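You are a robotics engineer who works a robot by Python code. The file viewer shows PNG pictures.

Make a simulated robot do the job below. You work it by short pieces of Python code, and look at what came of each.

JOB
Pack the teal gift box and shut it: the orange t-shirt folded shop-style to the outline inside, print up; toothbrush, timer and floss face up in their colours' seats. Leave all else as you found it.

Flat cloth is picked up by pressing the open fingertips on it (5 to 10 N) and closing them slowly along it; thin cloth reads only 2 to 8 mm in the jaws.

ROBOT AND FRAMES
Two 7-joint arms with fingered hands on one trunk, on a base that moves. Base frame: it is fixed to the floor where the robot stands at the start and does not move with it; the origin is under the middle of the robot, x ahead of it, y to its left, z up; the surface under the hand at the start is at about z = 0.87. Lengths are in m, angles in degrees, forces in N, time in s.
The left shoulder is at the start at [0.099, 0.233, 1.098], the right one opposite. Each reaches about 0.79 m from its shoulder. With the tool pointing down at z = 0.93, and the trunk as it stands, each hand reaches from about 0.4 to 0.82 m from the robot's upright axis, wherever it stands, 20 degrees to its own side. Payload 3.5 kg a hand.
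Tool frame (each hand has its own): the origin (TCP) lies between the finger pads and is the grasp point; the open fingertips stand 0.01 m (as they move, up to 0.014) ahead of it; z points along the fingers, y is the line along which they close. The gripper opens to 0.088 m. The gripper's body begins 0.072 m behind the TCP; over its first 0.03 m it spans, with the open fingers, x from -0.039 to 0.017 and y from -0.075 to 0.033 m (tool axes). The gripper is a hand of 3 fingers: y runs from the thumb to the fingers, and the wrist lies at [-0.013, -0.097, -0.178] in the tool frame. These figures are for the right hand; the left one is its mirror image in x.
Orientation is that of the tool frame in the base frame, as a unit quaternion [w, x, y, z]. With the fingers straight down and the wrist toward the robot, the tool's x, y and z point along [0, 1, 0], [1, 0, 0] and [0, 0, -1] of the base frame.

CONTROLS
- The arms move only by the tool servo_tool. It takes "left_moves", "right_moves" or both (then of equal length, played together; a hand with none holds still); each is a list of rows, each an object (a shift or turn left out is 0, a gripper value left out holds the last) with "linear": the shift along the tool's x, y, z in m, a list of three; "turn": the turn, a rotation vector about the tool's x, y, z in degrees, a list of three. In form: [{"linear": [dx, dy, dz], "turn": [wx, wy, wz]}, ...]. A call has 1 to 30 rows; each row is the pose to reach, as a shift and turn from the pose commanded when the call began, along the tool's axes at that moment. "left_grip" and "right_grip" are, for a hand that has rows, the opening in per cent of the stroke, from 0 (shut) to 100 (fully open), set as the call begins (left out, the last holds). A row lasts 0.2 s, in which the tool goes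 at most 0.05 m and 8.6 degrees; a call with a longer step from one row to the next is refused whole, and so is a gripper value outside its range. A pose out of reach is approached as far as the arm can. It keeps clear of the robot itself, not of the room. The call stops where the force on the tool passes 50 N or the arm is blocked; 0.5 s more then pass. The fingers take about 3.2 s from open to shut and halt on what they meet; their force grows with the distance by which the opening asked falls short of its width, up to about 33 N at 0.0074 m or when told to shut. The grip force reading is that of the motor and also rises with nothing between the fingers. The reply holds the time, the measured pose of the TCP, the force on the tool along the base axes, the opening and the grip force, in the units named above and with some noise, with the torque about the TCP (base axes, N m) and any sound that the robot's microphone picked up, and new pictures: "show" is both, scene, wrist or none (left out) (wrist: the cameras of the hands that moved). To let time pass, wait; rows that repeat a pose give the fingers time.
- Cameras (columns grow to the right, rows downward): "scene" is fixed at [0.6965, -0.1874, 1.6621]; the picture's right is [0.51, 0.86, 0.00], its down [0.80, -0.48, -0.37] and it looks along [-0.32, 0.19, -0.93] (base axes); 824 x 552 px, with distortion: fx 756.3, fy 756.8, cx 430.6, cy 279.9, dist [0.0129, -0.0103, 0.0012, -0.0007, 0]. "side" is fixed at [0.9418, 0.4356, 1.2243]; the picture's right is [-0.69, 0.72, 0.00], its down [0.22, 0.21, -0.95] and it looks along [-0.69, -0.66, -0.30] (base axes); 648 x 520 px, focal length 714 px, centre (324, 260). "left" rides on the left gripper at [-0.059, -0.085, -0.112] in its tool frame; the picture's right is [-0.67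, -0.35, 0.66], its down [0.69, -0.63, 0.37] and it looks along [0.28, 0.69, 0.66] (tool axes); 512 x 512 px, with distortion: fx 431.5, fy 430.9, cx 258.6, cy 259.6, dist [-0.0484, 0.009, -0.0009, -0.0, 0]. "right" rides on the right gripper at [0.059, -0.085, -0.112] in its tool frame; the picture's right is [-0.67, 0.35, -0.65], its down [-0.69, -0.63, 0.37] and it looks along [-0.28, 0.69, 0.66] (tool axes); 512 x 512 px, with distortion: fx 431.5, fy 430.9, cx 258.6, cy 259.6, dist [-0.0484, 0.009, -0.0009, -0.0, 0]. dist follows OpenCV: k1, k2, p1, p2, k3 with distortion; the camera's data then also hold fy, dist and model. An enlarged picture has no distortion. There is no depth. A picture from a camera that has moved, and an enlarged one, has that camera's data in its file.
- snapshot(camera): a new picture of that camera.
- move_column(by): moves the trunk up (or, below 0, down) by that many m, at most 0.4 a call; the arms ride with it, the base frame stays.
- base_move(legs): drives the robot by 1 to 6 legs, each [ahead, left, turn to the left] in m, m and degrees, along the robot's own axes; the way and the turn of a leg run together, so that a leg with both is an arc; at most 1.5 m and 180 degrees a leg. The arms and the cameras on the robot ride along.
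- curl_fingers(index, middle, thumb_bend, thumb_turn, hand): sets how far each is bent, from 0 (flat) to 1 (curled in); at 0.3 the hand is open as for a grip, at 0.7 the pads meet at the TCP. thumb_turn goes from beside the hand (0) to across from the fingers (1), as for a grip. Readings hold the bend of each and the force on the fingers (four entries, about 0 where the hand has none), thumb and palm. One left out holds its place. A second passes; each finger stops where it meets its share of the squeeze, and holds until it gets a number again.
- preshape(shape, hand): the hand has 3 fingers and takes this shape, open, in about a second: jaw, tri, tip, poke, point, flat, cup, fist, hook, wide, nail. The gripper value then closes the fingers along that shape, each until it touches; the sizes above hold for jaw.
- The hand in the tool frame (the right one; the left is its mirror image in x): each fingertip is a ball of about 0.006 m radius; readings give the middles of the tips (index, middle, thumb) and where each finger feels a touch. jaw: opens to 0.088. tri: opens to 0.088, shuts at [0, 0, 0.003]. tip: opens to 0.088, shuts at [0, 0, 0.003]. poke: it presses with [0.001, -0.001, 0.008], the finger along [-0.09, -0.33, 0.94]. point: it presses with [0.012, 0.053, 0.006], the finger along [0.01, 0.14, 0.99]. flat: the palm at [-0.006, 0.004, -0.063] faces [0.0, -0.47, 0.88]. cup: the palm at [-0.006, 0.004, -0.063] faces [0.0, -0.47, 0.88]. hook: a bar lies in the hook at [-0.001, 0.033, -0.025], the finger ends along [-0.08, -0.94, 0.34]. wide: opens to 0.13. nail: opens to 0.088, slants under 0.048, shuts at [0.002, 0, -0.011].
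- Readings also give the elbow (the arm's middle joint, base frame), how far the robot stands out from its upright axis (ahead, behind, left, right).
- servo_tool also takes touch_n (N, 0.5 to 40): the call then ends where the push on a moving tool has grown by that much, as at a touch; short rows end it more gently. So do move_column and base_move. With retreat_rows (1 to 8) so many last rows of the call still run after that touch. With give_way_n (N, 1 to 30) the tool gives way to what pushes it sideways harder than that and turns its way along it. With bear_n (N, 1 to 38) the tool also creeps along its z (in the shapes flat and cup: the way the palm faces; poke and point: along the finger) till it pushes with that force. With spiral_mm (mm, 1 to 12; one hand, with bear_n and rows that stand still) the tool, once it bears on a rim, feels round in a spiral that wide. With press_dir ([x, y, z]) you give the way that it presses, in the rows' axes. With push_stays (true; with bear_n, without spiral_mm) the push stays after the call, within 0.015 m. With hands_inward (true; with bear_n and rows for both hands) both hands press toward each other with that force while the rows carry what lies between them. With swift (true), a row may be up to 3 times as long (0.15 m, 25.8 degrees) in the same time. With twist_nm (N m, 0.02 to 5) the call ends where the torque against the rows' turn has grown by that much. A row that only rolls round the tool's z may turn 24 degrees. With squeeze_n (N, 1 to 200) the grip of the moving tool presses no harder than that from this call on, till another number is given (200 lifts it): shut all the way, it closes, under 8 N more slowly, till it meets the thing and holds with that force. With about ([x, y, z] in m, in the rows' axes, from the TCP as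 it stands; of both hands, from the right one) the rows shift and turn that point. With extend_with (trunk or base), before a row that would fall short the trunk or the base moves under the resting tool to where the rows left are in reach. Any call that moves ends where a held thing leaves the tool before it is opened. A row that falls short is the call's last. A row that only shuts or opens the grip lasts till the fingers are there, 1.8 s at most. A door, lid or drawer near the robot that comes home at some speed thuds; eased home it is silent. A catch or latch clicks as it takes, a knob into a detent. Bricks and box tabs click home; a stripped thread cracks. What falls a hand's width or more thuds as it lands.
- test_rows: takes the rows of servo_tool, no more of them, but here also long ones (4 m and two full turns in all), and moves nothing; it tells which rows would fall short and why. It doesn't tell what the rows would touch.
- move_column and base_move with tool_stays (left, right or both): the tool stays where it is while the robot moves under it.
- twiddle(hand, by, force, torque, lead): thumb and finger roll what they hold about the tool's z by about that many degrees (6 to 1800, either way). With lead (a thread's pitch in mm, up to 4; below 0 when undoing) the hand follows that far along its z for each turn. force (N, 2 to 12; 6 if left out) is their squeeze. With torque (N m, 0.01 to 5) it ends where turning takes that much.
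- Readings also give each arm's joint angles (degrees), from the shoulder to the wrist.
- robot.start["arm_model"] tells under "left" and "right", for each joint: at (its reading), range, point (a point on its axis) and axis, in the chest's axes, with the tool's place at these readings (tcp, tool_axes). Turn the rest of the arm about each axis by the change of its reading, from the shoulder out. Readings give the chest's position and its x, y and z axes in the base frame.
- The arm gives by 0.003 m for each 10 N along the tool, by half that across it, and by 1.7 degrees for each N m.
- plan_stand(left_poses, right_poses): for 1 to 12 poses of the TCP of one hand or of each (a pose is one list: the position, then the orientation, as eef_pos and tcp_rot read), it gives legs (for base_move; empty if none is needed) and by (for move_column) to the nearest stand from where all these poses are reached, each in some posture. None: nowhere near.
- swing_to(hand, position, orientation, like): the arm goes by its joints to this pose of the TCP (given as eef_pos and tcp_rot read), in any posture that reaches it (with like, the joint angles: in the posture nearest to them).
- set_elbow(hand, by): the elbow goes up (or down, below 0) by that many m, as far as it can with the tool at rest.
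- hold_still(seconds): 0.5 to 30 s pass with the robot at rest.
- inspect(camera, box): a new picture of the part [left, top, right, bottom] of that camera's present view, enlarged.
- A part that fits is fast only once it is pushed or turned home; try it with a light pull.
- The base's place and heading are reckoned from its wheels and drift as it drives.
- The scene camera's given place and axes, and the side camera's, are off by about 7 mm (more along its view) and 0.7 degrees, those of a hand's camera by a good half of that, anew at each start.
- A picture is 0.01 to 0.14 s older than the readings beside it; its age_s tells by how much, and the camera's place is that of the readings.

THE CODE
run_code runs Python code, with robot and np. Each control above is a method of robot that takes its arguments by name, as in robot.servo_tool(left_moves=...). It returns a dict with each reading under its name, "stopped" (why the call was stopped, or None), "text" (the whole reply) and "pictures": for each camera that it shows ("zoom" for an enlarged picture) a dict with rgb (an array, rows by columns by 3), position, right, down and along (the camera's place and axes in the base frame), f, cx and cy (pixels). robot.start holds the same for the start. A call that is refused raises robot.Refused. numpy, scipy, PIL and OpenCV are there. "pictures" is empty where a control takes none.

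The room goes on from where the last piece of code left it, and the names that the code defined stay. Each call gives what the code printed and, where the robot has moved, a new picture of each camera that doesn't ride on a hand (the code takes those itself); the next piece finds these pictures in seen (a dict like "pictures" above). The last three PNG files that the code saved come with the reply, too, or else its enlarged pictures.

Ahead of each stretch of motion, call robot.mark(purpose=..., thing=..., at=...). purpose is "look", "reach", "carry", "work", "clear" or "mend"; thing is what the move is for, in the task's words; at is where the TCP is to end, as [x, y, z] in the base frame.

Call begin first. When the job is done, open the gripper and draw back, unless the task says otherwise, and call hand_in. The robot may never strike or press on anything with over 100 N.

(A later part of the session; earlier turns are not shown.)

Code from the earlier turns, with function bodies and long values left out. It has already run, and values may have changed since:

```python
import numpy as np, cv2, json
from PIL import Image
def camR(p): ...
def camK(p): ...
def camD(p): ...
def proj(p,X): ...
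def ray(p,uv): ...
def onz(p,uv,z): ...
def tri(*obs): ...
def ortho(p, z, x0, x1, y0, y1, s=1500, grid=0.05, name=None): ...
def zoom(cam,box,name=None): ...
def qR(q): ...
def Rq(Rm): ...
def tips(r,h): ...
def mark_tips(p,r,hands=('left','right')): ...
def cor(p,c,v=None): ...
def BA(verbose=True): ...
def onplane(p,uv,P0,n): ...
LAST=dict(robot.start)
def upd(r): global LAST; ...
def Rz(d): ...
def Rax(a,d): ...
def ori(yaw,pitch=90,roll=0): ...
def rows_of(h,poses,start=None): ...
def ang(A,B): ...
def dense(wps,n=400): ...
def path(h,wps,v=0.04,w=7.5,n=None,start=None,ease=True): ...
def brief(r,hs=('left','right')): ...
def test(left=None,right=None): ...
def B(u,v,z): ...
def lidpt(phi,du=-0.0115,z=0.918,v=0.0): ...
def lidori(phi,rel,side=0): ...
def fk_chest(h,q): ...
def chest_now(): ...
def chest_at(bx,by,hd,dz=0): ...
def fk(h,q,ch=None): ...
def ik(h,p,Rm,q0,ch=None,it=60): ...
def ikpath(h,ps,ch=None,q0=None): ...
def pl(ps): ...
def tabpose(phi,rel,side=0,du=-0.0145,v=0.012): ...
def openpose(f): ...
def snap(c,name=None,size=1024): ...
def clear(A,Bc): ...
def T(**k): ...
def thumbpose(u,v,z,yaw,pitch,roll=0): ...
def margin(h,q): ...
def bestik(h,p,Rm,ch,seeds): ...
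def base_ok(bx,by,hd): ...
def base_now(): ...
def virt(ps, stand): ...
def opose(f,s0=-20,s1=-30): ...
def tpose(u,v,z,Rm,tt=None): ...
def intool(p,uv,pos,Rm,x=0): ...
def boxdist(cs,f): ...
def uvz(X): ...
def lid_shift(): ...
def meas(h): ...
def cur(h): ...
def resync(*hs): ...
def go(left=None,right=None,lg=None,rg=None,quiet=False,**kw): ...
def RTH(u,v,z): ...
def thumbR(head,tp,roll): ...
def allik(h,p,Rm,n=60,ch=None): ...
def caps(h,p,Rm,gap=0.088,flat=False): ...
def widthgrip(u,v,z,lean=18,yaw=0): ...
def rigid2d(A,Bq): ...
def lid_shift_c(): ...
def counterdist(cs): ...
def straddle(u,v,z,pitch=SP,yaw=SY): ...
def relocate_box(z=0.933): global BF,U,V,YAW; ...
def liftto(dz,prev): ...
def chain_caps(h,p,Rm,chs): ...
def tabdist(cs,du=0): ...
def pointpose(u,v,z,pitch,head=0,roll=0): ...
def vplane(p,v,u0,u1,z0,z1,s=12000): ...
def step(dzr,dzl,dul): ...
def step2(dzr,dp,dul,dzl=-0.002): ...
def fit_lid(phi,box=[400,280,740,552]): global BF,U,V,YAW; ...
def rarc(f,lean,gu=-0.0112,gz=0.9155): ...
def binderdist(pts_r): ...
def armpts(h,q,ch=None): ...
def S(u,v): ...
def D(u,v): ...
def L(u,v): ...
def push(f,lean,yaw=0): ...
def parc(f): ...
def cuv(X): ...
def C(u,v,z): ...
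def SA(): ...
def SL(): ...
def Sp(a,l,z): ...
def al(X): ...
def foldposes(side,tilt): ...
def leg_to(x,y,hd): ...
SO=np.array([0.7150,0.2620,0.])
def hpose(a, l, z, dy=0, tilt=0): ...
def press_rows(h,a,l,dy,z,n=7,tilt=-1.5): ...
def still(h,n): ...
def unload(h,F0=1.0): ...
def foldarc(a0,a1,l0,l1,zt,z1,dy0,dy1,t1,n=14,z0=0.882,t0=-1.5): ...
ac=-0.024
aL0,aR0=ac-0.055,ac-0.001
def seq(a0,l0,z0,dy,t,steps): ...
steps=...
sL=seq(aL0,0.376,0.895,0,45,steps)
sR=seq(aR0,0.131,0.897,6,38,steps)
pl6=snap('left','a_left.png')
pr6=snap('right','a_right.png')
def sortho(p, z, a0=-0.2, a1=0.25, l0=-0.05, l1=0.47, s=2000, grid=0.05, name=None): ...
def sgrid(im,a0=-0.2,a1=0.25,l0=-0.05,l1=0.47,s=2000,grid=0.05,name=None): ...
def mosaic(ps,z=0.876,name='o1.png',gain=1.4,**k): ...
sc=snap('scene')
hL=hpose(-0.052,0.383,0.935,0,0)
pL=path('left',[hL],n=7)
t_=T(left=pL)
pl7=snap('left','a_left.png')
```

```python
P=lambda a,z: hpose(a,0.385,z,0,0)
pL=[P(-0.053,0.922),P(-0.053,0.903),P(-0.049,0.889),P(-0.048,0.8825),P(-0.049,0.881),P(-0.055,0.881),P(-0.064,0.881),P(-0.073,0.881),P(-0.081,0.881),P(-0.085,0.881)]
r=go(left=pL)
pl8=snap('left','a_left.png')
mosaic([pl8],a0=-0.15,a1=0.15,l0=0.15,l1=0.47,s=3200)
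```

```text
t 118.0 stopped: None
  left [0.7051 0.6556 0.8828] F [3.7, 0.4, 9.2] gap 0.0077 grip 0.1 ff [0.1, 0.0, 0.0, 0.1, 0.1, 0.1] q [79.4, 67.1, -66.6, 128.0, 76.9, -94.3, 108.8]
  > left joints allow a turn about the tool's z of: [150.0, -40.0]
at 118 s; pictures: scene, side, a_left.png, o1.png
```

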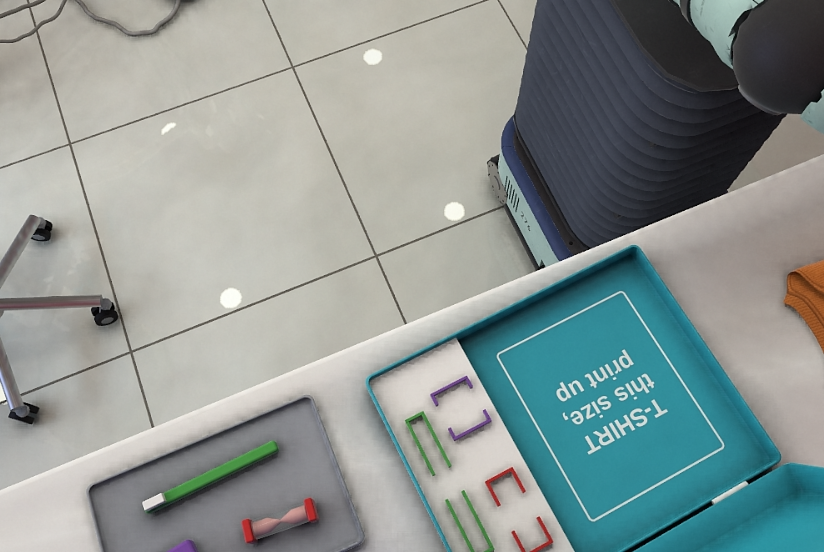

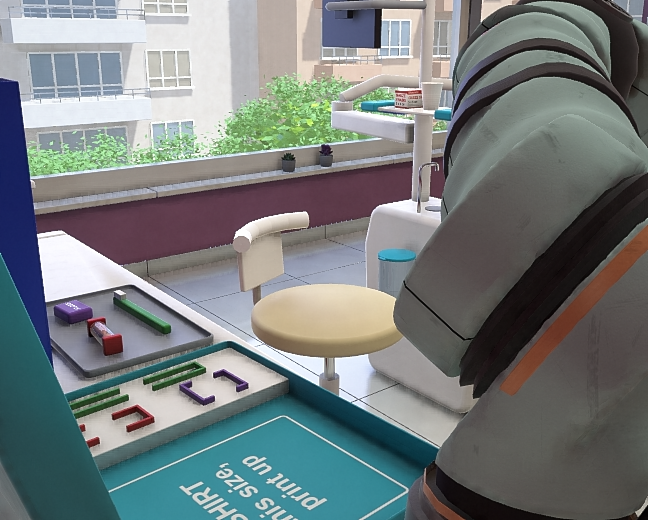

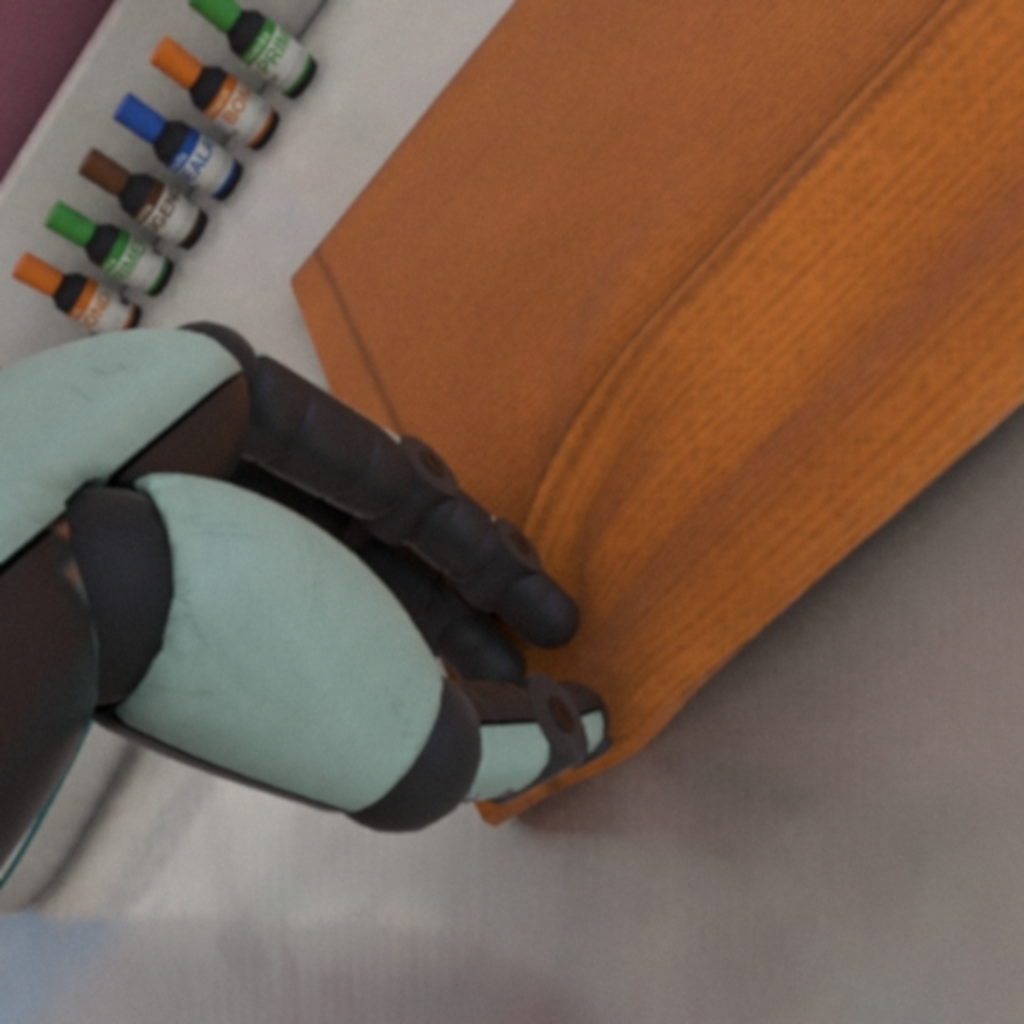

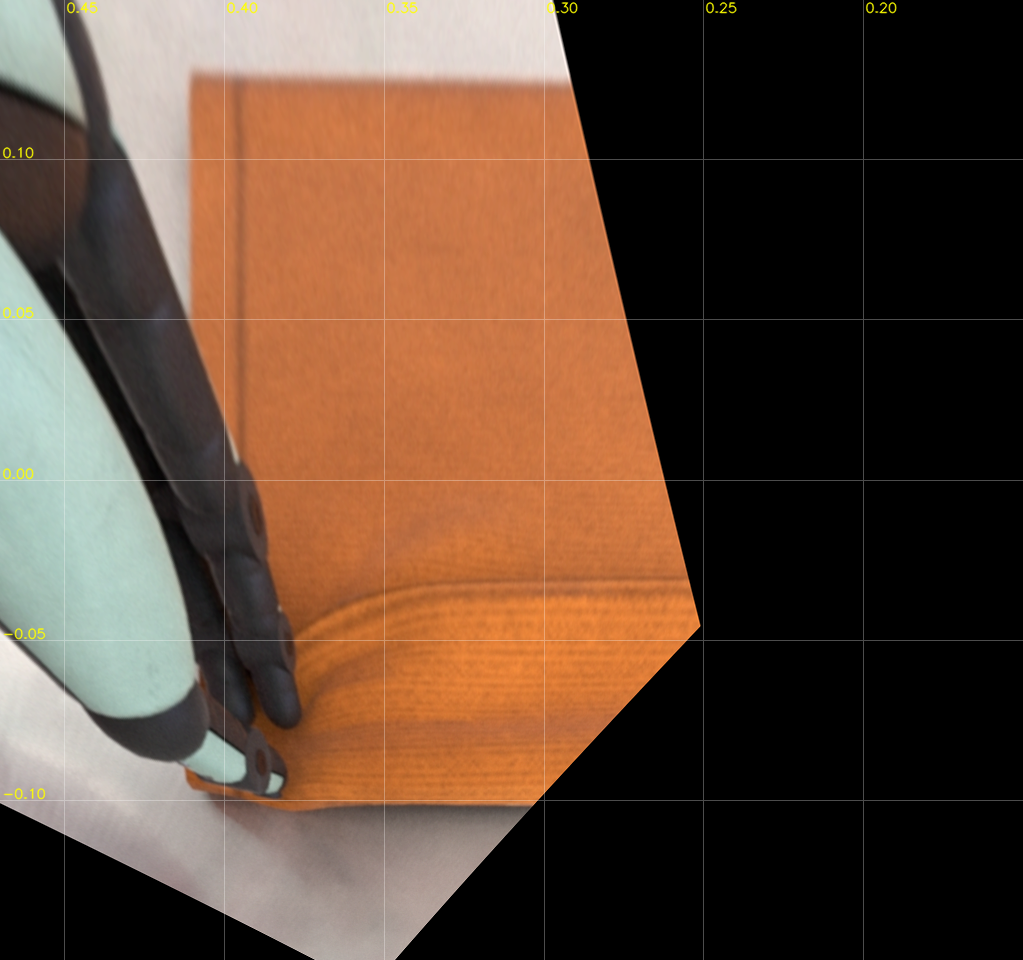

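```python
gL=(0.104,0.383); gR=(0.165,0.137)
hL=hpose(*gL,0.900,0,-1.5); hR=hpose(*gR,0.900,20,-1.5)
pL=path('left',[hpose(-0.085,0.385,0.90),hpose(-0.06,0.385,0.935),hpose(0.07,0.384,0.935),hL],n=10)
pR=path('right',[hpose(0.14,0.136,0.94,17,4),hR],n=10)
print(T(left=pL,right=pR))
ac2=-0.011
for tl in (-45,-35,-25):
    aL=foldarc(gL[0],ac2+0.05,gL[1],gL[1],0.915,0.897,0,0,tl,n=10)
    aR=foldarc(gR[0],ac2+0.0,gR[1],gR[1],0.945,0.90,20,0,tl,n=10)
    print(tl,T(left=pL+aL)[:200],'||',T(right=pR+aR)[:200])
```

```text
every row is in reach
-45 every row is in reach || right hand would fall short: row 16, 17, 18, 19, 20 (row 16: joint 5 at its end (1 is at the shoulder); short by 0.018 m and 4.0 degrees; another posture of the arm reaches the last pose; with extend_
-35 every row is in reach || right hand would fall short: row 17, 18, 19, 20 (row 17: joint 3, 5 at its end (1 is at the shoulder); short by 0.01 m and 2.0 degrees; another posture of the arm reaches the last pose; with extend_wi
-25 every row is in reach || right hand would fall short: row 19, 20 (row 19: joint 3, 5 at its end (1 is at the shoulder); short by 0.006 m and 1.0 degrees; another posture of the arm reaches the last pose; with extend_with the
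at 118 s; pictures: scene, side
```

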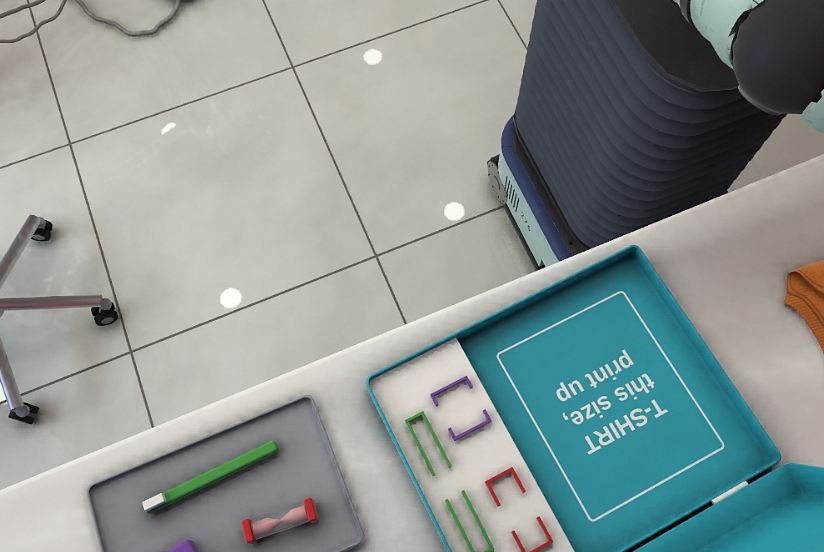

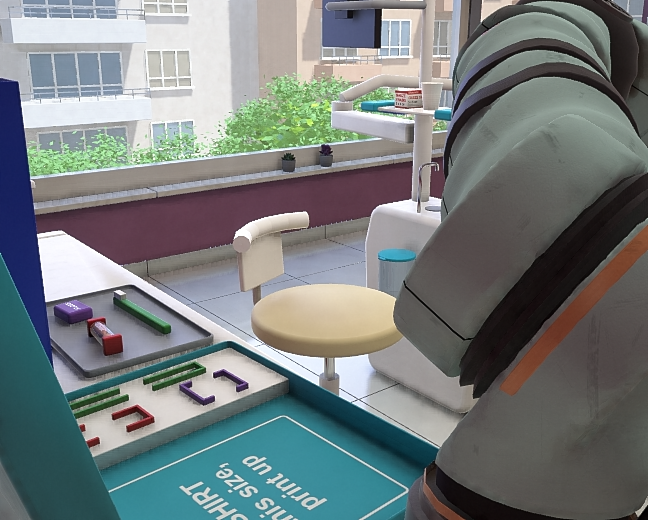

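```python
for dy1,tl in ((0,-20),(10,-25),(20,-25),(20,-32),(10,-20)):
    aR=foldarc(gR[0],ac2+0.0,gR[1],gR[1],0.945,0.90,20,dy1,tl,n=10)
    print(dy1,tl,T(right=pR+aR)[:150])
robot.mark(purpose='reach',thing='orange t-shirt (far sleeve and far hem corner)',at=list(map(float,Sp(*gR,0.882))))
r=go(left=pL,right=pR,lg=31,rg=42)
pl9=snap('left','a_left.png'); pr9=snap('right','a_right.png')
print([al(t) for t in tips(LAST,'left')],[al(t) for t in tips(LAST,'right')])
mosaic([pl9,pr9],z=0.874,a0=-0.0,a1=0.3,l0=0.0,l1=0.47,s=2500)
```

```text
0 -20 every row is in reach
10 -25 right hand would fall short: row 18, 19, 20 (row 18: joint 5 at its end (1 is at the shoulder); short by 0.009 m and 1.0 degrees; another posture of t
20 -25 right hand would fall short: row 18, 19, 20 (row 18: joint 5 at its end (1 is at the shoulder); short by 0.011 m and 1.0 degrees; another posture of t
20 -32 right hand would fall short: row 17, 18, 19, 20 (row 17: joint 5 at its end (1 is at the shoulder); short by 0.013 m and 2.0 degrees; another posture 
10 -20 right hand would fall short: row 19, 20 (row 19: joint 5 at its end (1 is at the shoulder); short by 0.004 m and 0.0 degrees; another posture of the a
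t 120.4 stopped: None
  left [0.8892 0.6188 0.8988] F [0.3, 1.6, 1.2] gap 0.0273 grip 0.0 ff [0.1, 0.0, 0.0, 0.0, 0.1, 0.0] q [85.8, 47.3, -62.4, 79.1, 76.9, -79.5, 73.7]
  right [0.9031 0.3662 0.9012] F [-1.8, -0.2, 1.2] gap 0.0365 grip 0.1 ff [0.1, 0.0, 0.1, 0.0, 0.1, 0.1] q [107.9, 36.9, -101.6, 54.2, -95.9, 46.3, -165.0]
  > left joints allow a turn about the tool's z of: [80.0, -80.0]
  > right joints allow a turn about the tool's z of: [60.0, 0.0]
[array([0.1233, 0.3783, 0.8954]), array([0.1238, 0.3927, 0.8967]), array([0.0829, 0.3827, 0.8969])] [array([0.1865, 0.15  , 0.8978]), array([0.1908, 0.1378, 0.8995]), array([0.141 , 0.1281, 0.8979])]
at 120 s; pictures: scene, side, a_left.png, a_right.png, o1.png
```

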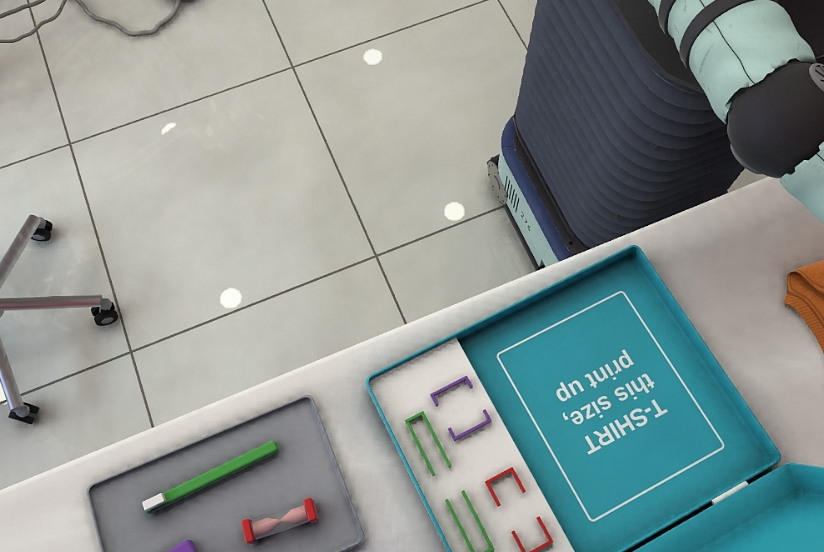

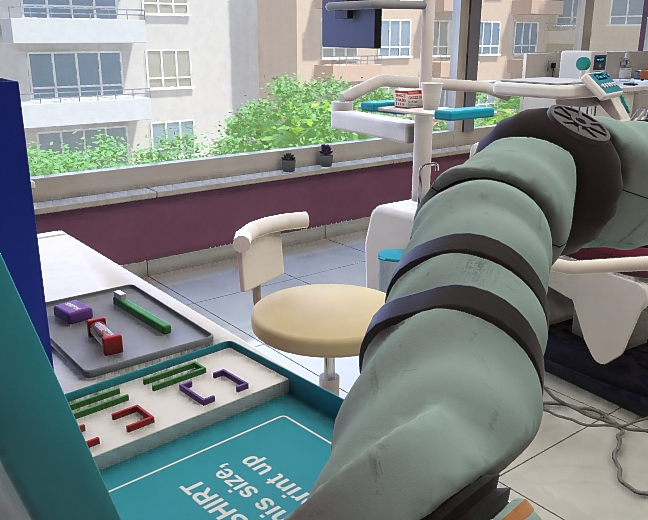

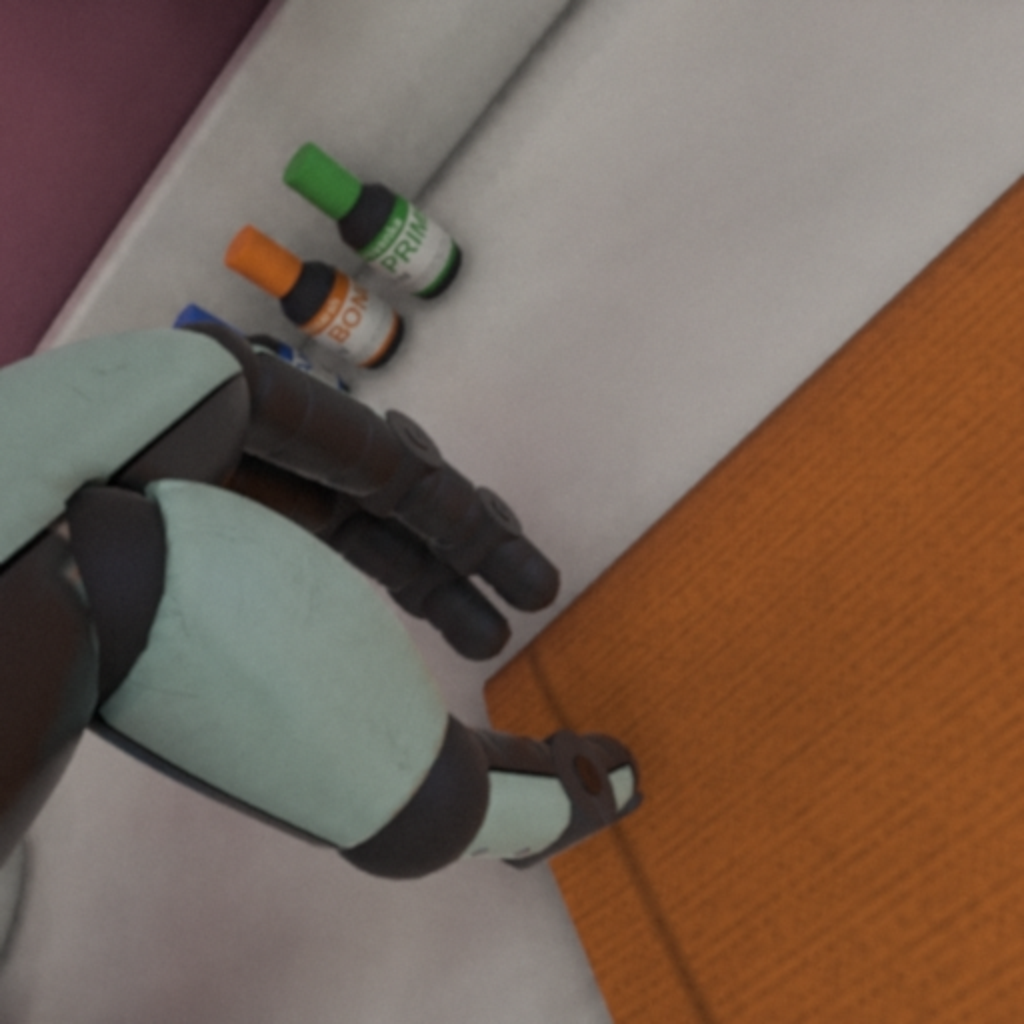

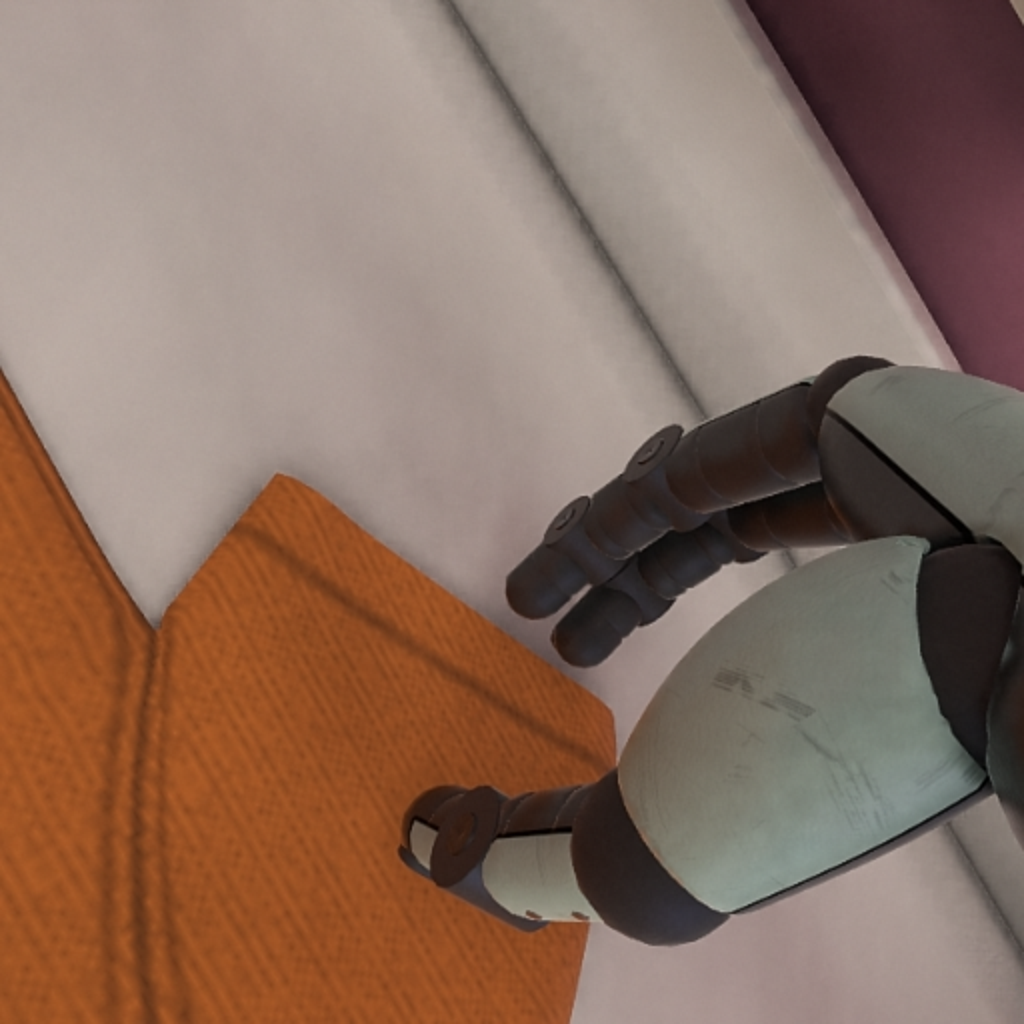

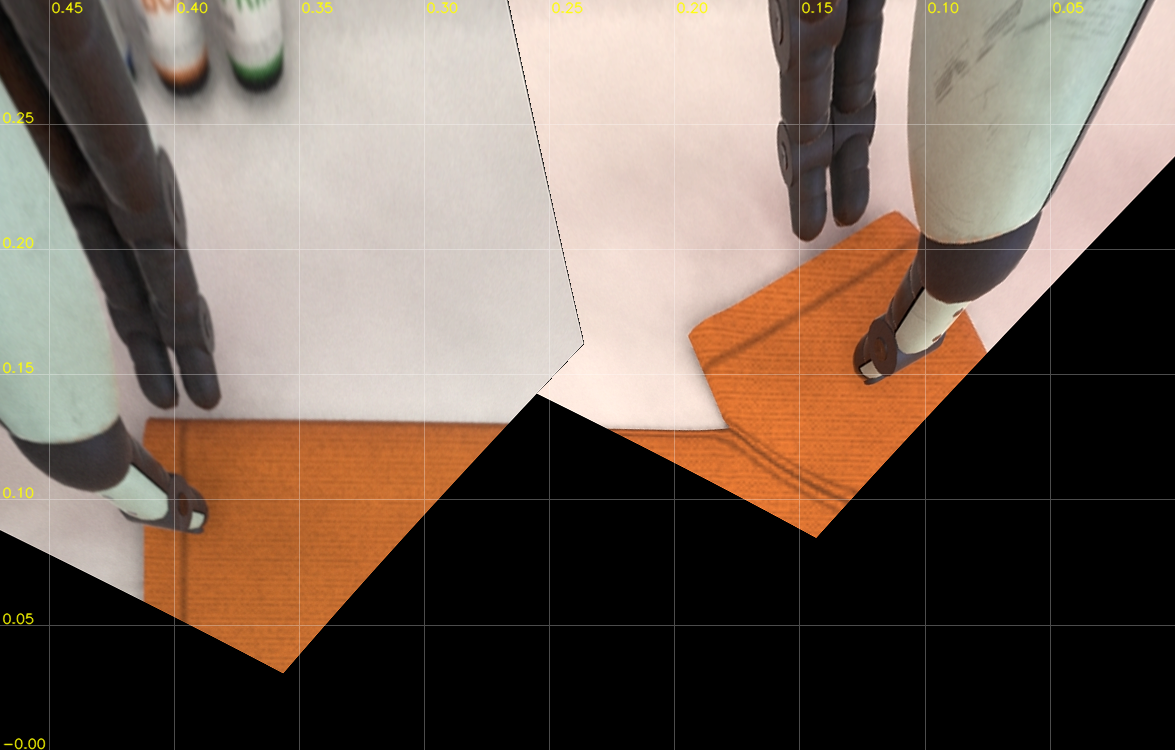

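```python
gL=(0.108,0.385); gR=(0.168,0.137)
robot.mark(purpose='work',thing='orange t-shirt: pinch the far side',at=list(map(float,Sp(*gR,0.882))))
r=go(left=press_rows('left',*gL,0,0.885,n=8),right=press_rows('right',*gR,20,0.885,n=8),bear_n=8)
FL,FR=LAST['left_ft_force'][2],LAST['right_ft_force'][2]
if min(FL,FR)>5 and not r['stopped']:
    r=go(left=still('left',6),right=still('right',6),lg=0,rg=0,bear_n=8,squeeze_n=15)
pl10=snap('left','a_left.png'); pr10=snap('right','a_right.png')
print([al(t) for t in tips(LAST,'left')],[al(t) for t in tips(LAST,'right')])
sc=snap('scene'); zc=cor(zoom('scene',[764,240,824,330]),'scene')
mosaic([pl10,pr10,sc],z=0.874,a0=-0.15,a1=0.25,l0=-0.02,l1=0.47,s=2200)
```

```text
t 122.5 stopped: None
  left [0.8929 0.6198 0.881 ] F [0.0, 2.2, 8.5] gap 0.0275 grip 0.0 ff [0.0, 0.0, 0.0, 0.0, 0.1, 0.0] q [84.2, 45.9, -62.6, 76.5, 74.8, -76.8, 72.0]
  right [0.9052 0.3657 0.8811] F [0.9, -0.4, 8.0] gap 0.0372 grip 0.1 ff [0.0, 0.0, 0.0, 0.0, 0.0, 0.1] q [105.3, 34.8, -101.2, 50.9, -95.5, 44.8, -166.0]
  > left joints allow a turn about the tool's z of: [80.0, -80.0]
  > right joints allow a turn about the tool's z of: [60.0, 0.0]
  (resync left 0.004 0.2 )
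  (resync right 0.004 0.3 )
t 125.8 stopped: None
  left [0.8931 0.6198 0.8817] F [-1.3, 1.3, 7.5] gap 0.0 grip 15.2 ff [0.0, 0.0, 0.1, 0.0, 0.0, 0.0] q [84.2, 45.9, -62.6, 76.5, 74.7, -76.8, 71.9]
  right [0.9047 0.3658 0.8816] F [-1.2, 0.4, 7.5] gap 0.0 grip 15.0 ff [0.0, 0.0, 0.1, 0.0, 0.0, 0.1] q [105.4, 34.9, -101.3, 51.2, -95.7, 44.7, -165.8]
  > left joints allow a turn about the tool's z of: [80.0, -80.0]
  > right joints allow a turn about the tool's z of: [60.0, 0.0]
  (resync left 0.0007 0.2 )
  (resync right 0.0007 0.1 )
[array([0.1111, 0.38  , 0.8781]), array([0.1077, 0.3964, 0.8784]), array([0.0997, 0.3848, 0.8789])] [array([0.1664, 0.1436, 0.8782]), array([0.17  , 0.1281, 0.8793]), array([0.1583, 0.1337, 0.878 ])]
at 126 s; pictures: scene, side, a_left.png, a_right.png, o1.png
```

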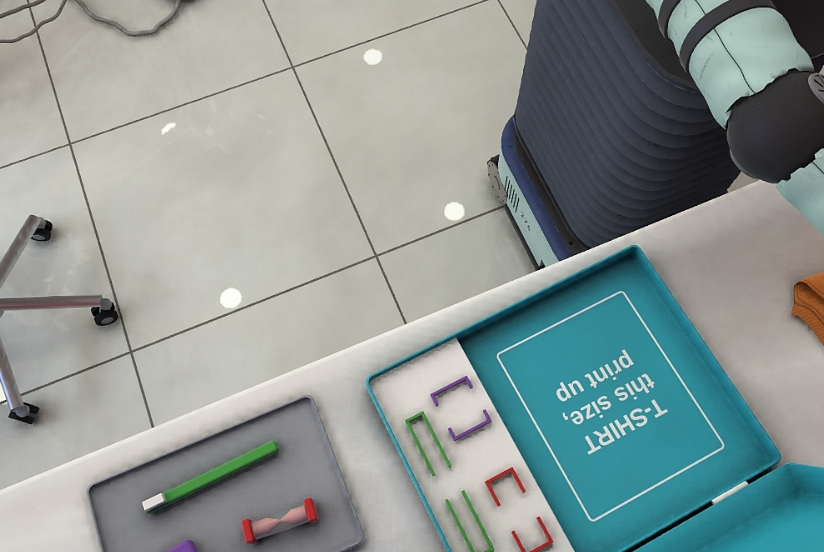

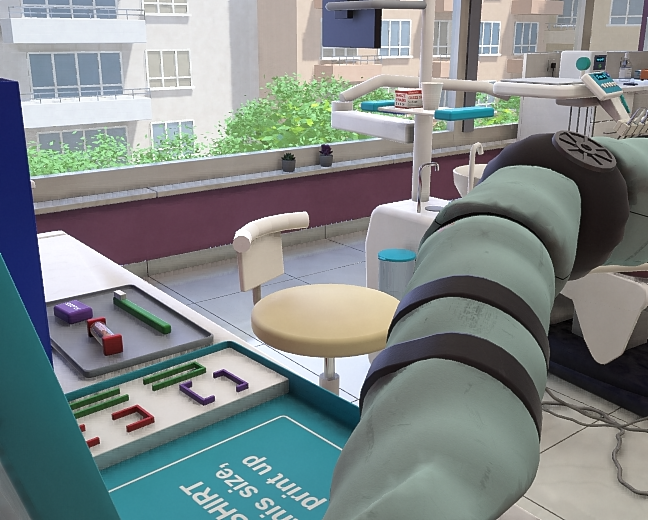

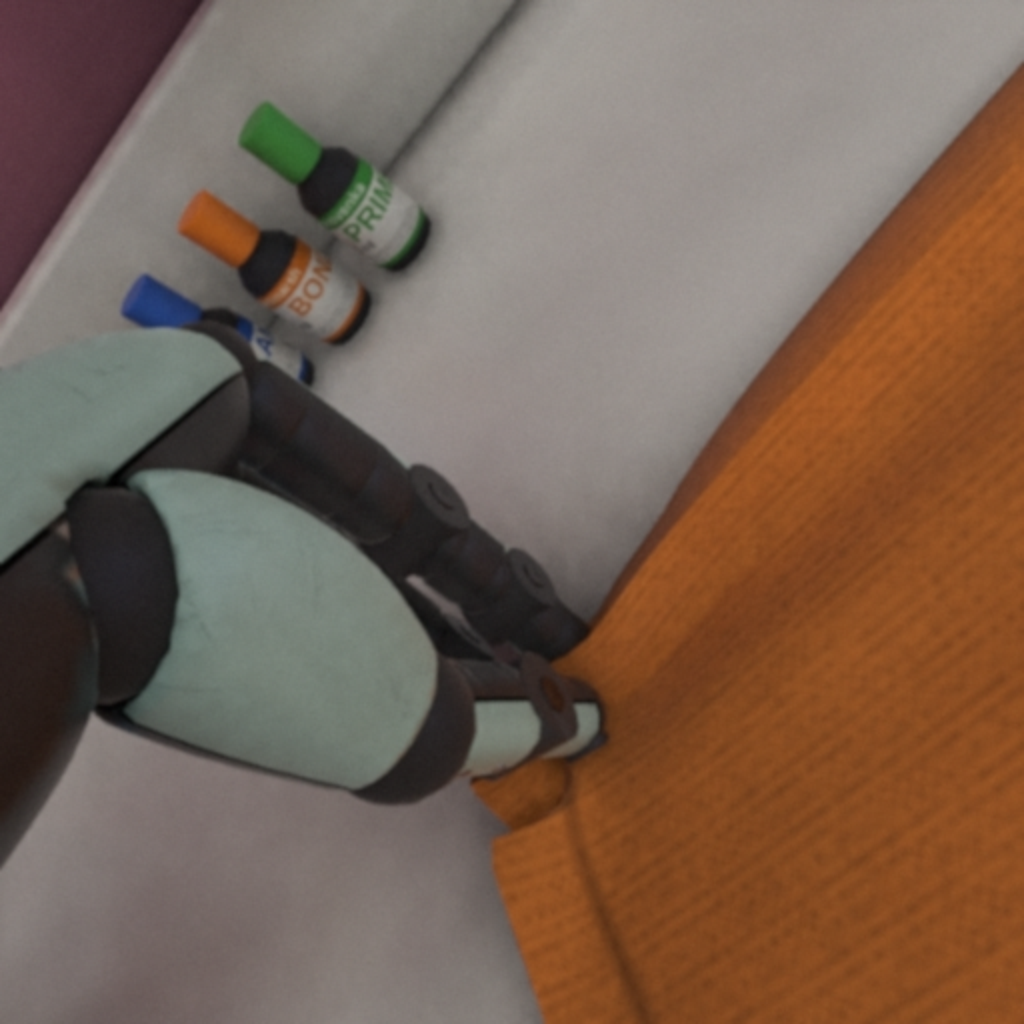

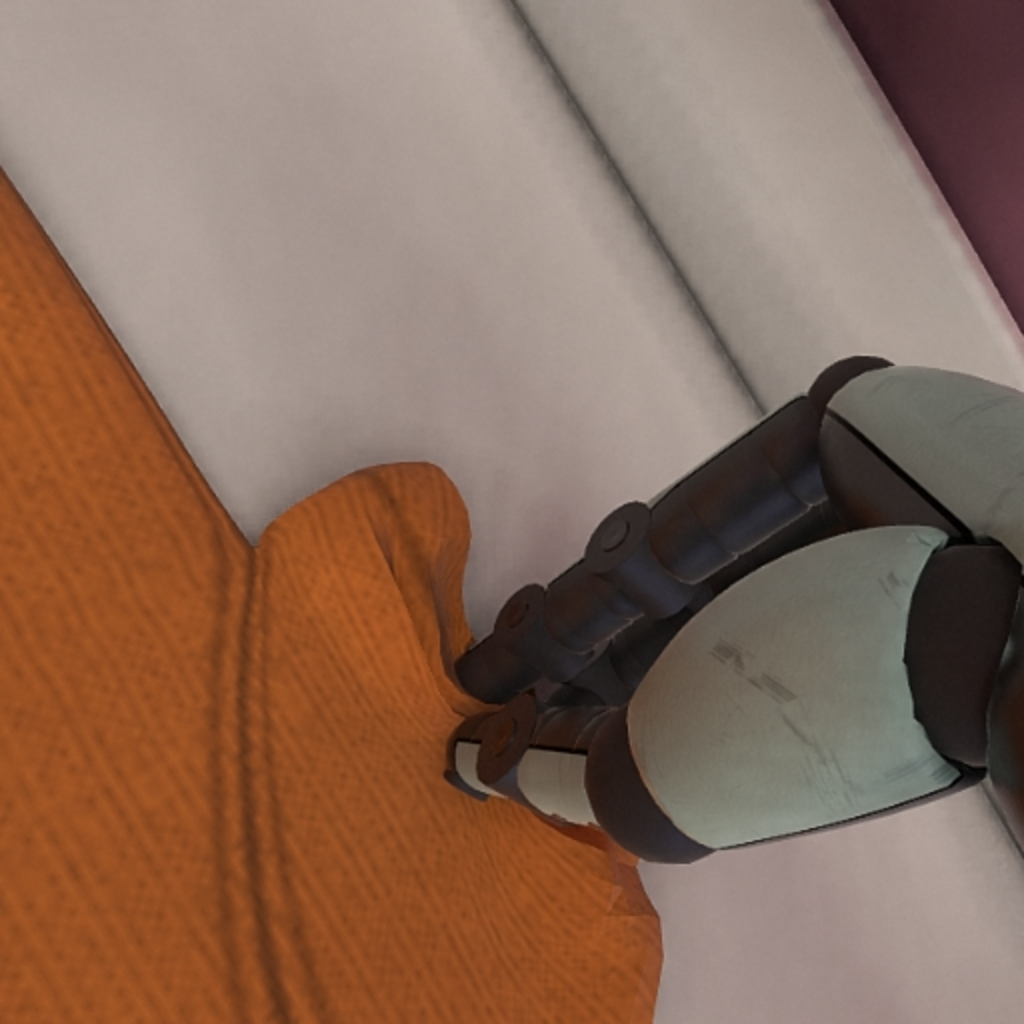

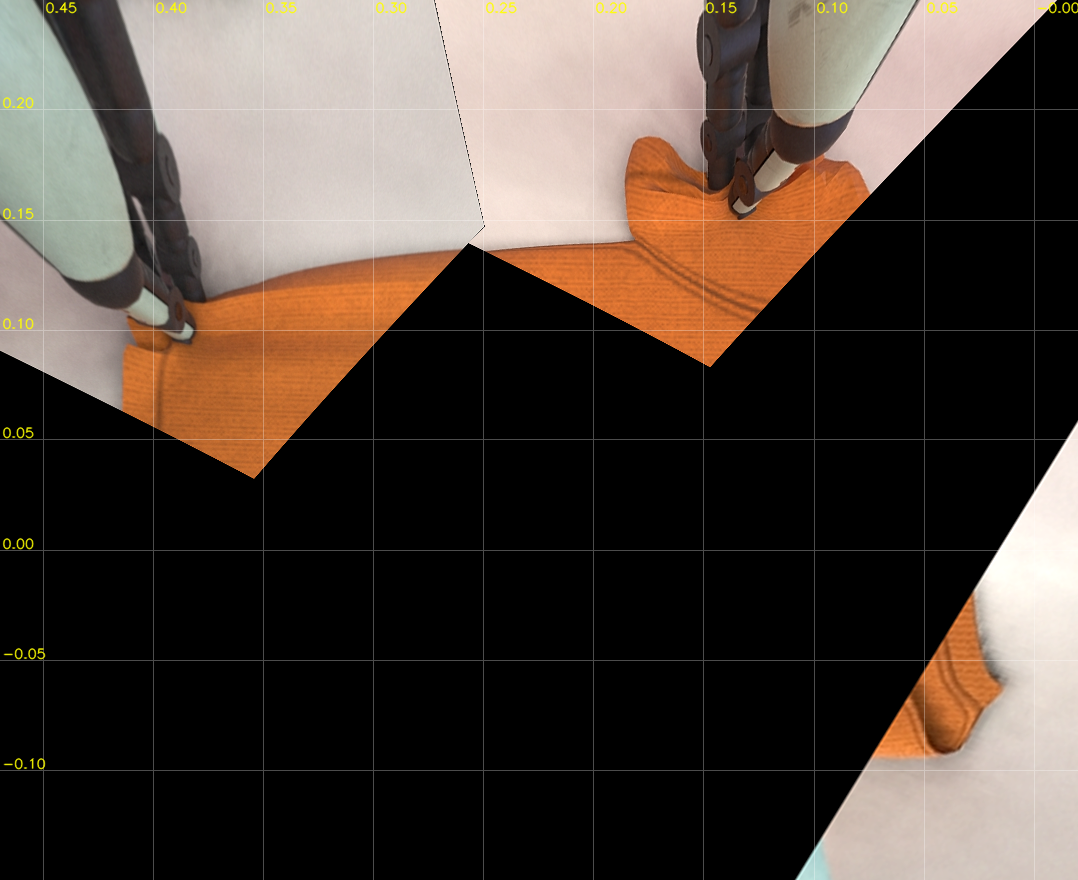

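```python
unload('left'); unload('right')
aL=foldarc(0.108,0.038,0.385,0.385,0.917,0.899,0,0,-32)
aR=foldarc(0.168,-0.018,0.137,0.137,0.957,0.908,20,-4,-19)
t_=T(left=aL,right=aR); print(t_)
for h,a in (('left',aL),('right',aR)):
    q,e=ikpath(h,a)[-1]; print(q.round(),e,[cuv(x) for x in fk(h,q)[2][[3,5]]])
assert t_.startswith('every')
robot.mark(purpose='work',thing='orange t-shirt: fold the far side in',at=list(map(float,aR[-1][0])))
r=go(left=aL,right=aR)
pl11=snap('left','a_left.png'); pr11=snap('right','a_right.png'); sc=snap('scene')
mosaic([pl11,pr11,sc],z=0.878,a0=-0.15,a1=0.2,l0=-0.02,l1=0.47,s=2200)
```

```text
every row is in reach
[ 68.  58. -62. 114.  29. -79. 105.] 0.00021776666450106562 [array([0.4222, 1.02  , 1.0144]), array([0.5514, 0.7639, 0.9986])]
[ 130.   44. -125.  120. -162.   78.  -69.] 0.00010576660031749121 [array([0.4604, 0.3017, 1.2475]), array([0.5093, 0.4991, 1.0445])]
t 129.1 stopped: None
  left [0.8249 0.6329 0.8969] F [1.7, 1.0, 1.4] gap 0.0 grip 15.4 ff [0.0, 0.0, 0.0, 0.0, 0.0, 0.0] q [67.9, 58.0, -61.6, 115.2, 29.6, -80.8, 105.9]
  right [0.7237 0.4002 0.9058] F [0.9, 1.3, 0.2] gap 0.0 grip 15.1 ff [0.1, 0.0, 0.0, 0.0, 0.0, 0.0] q [127.7, 45.4, -122.0, 120.9, -164.0, 81.2, -72.1]
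  > left joints allow a turn about the tool's z of: [330.0, -110.0]
  > right joints allow a turn about the tool's z of: [310.0, 0.0]
at 129 s; pictures: scene, side, a_left.png, a_right.png, o1.png
```

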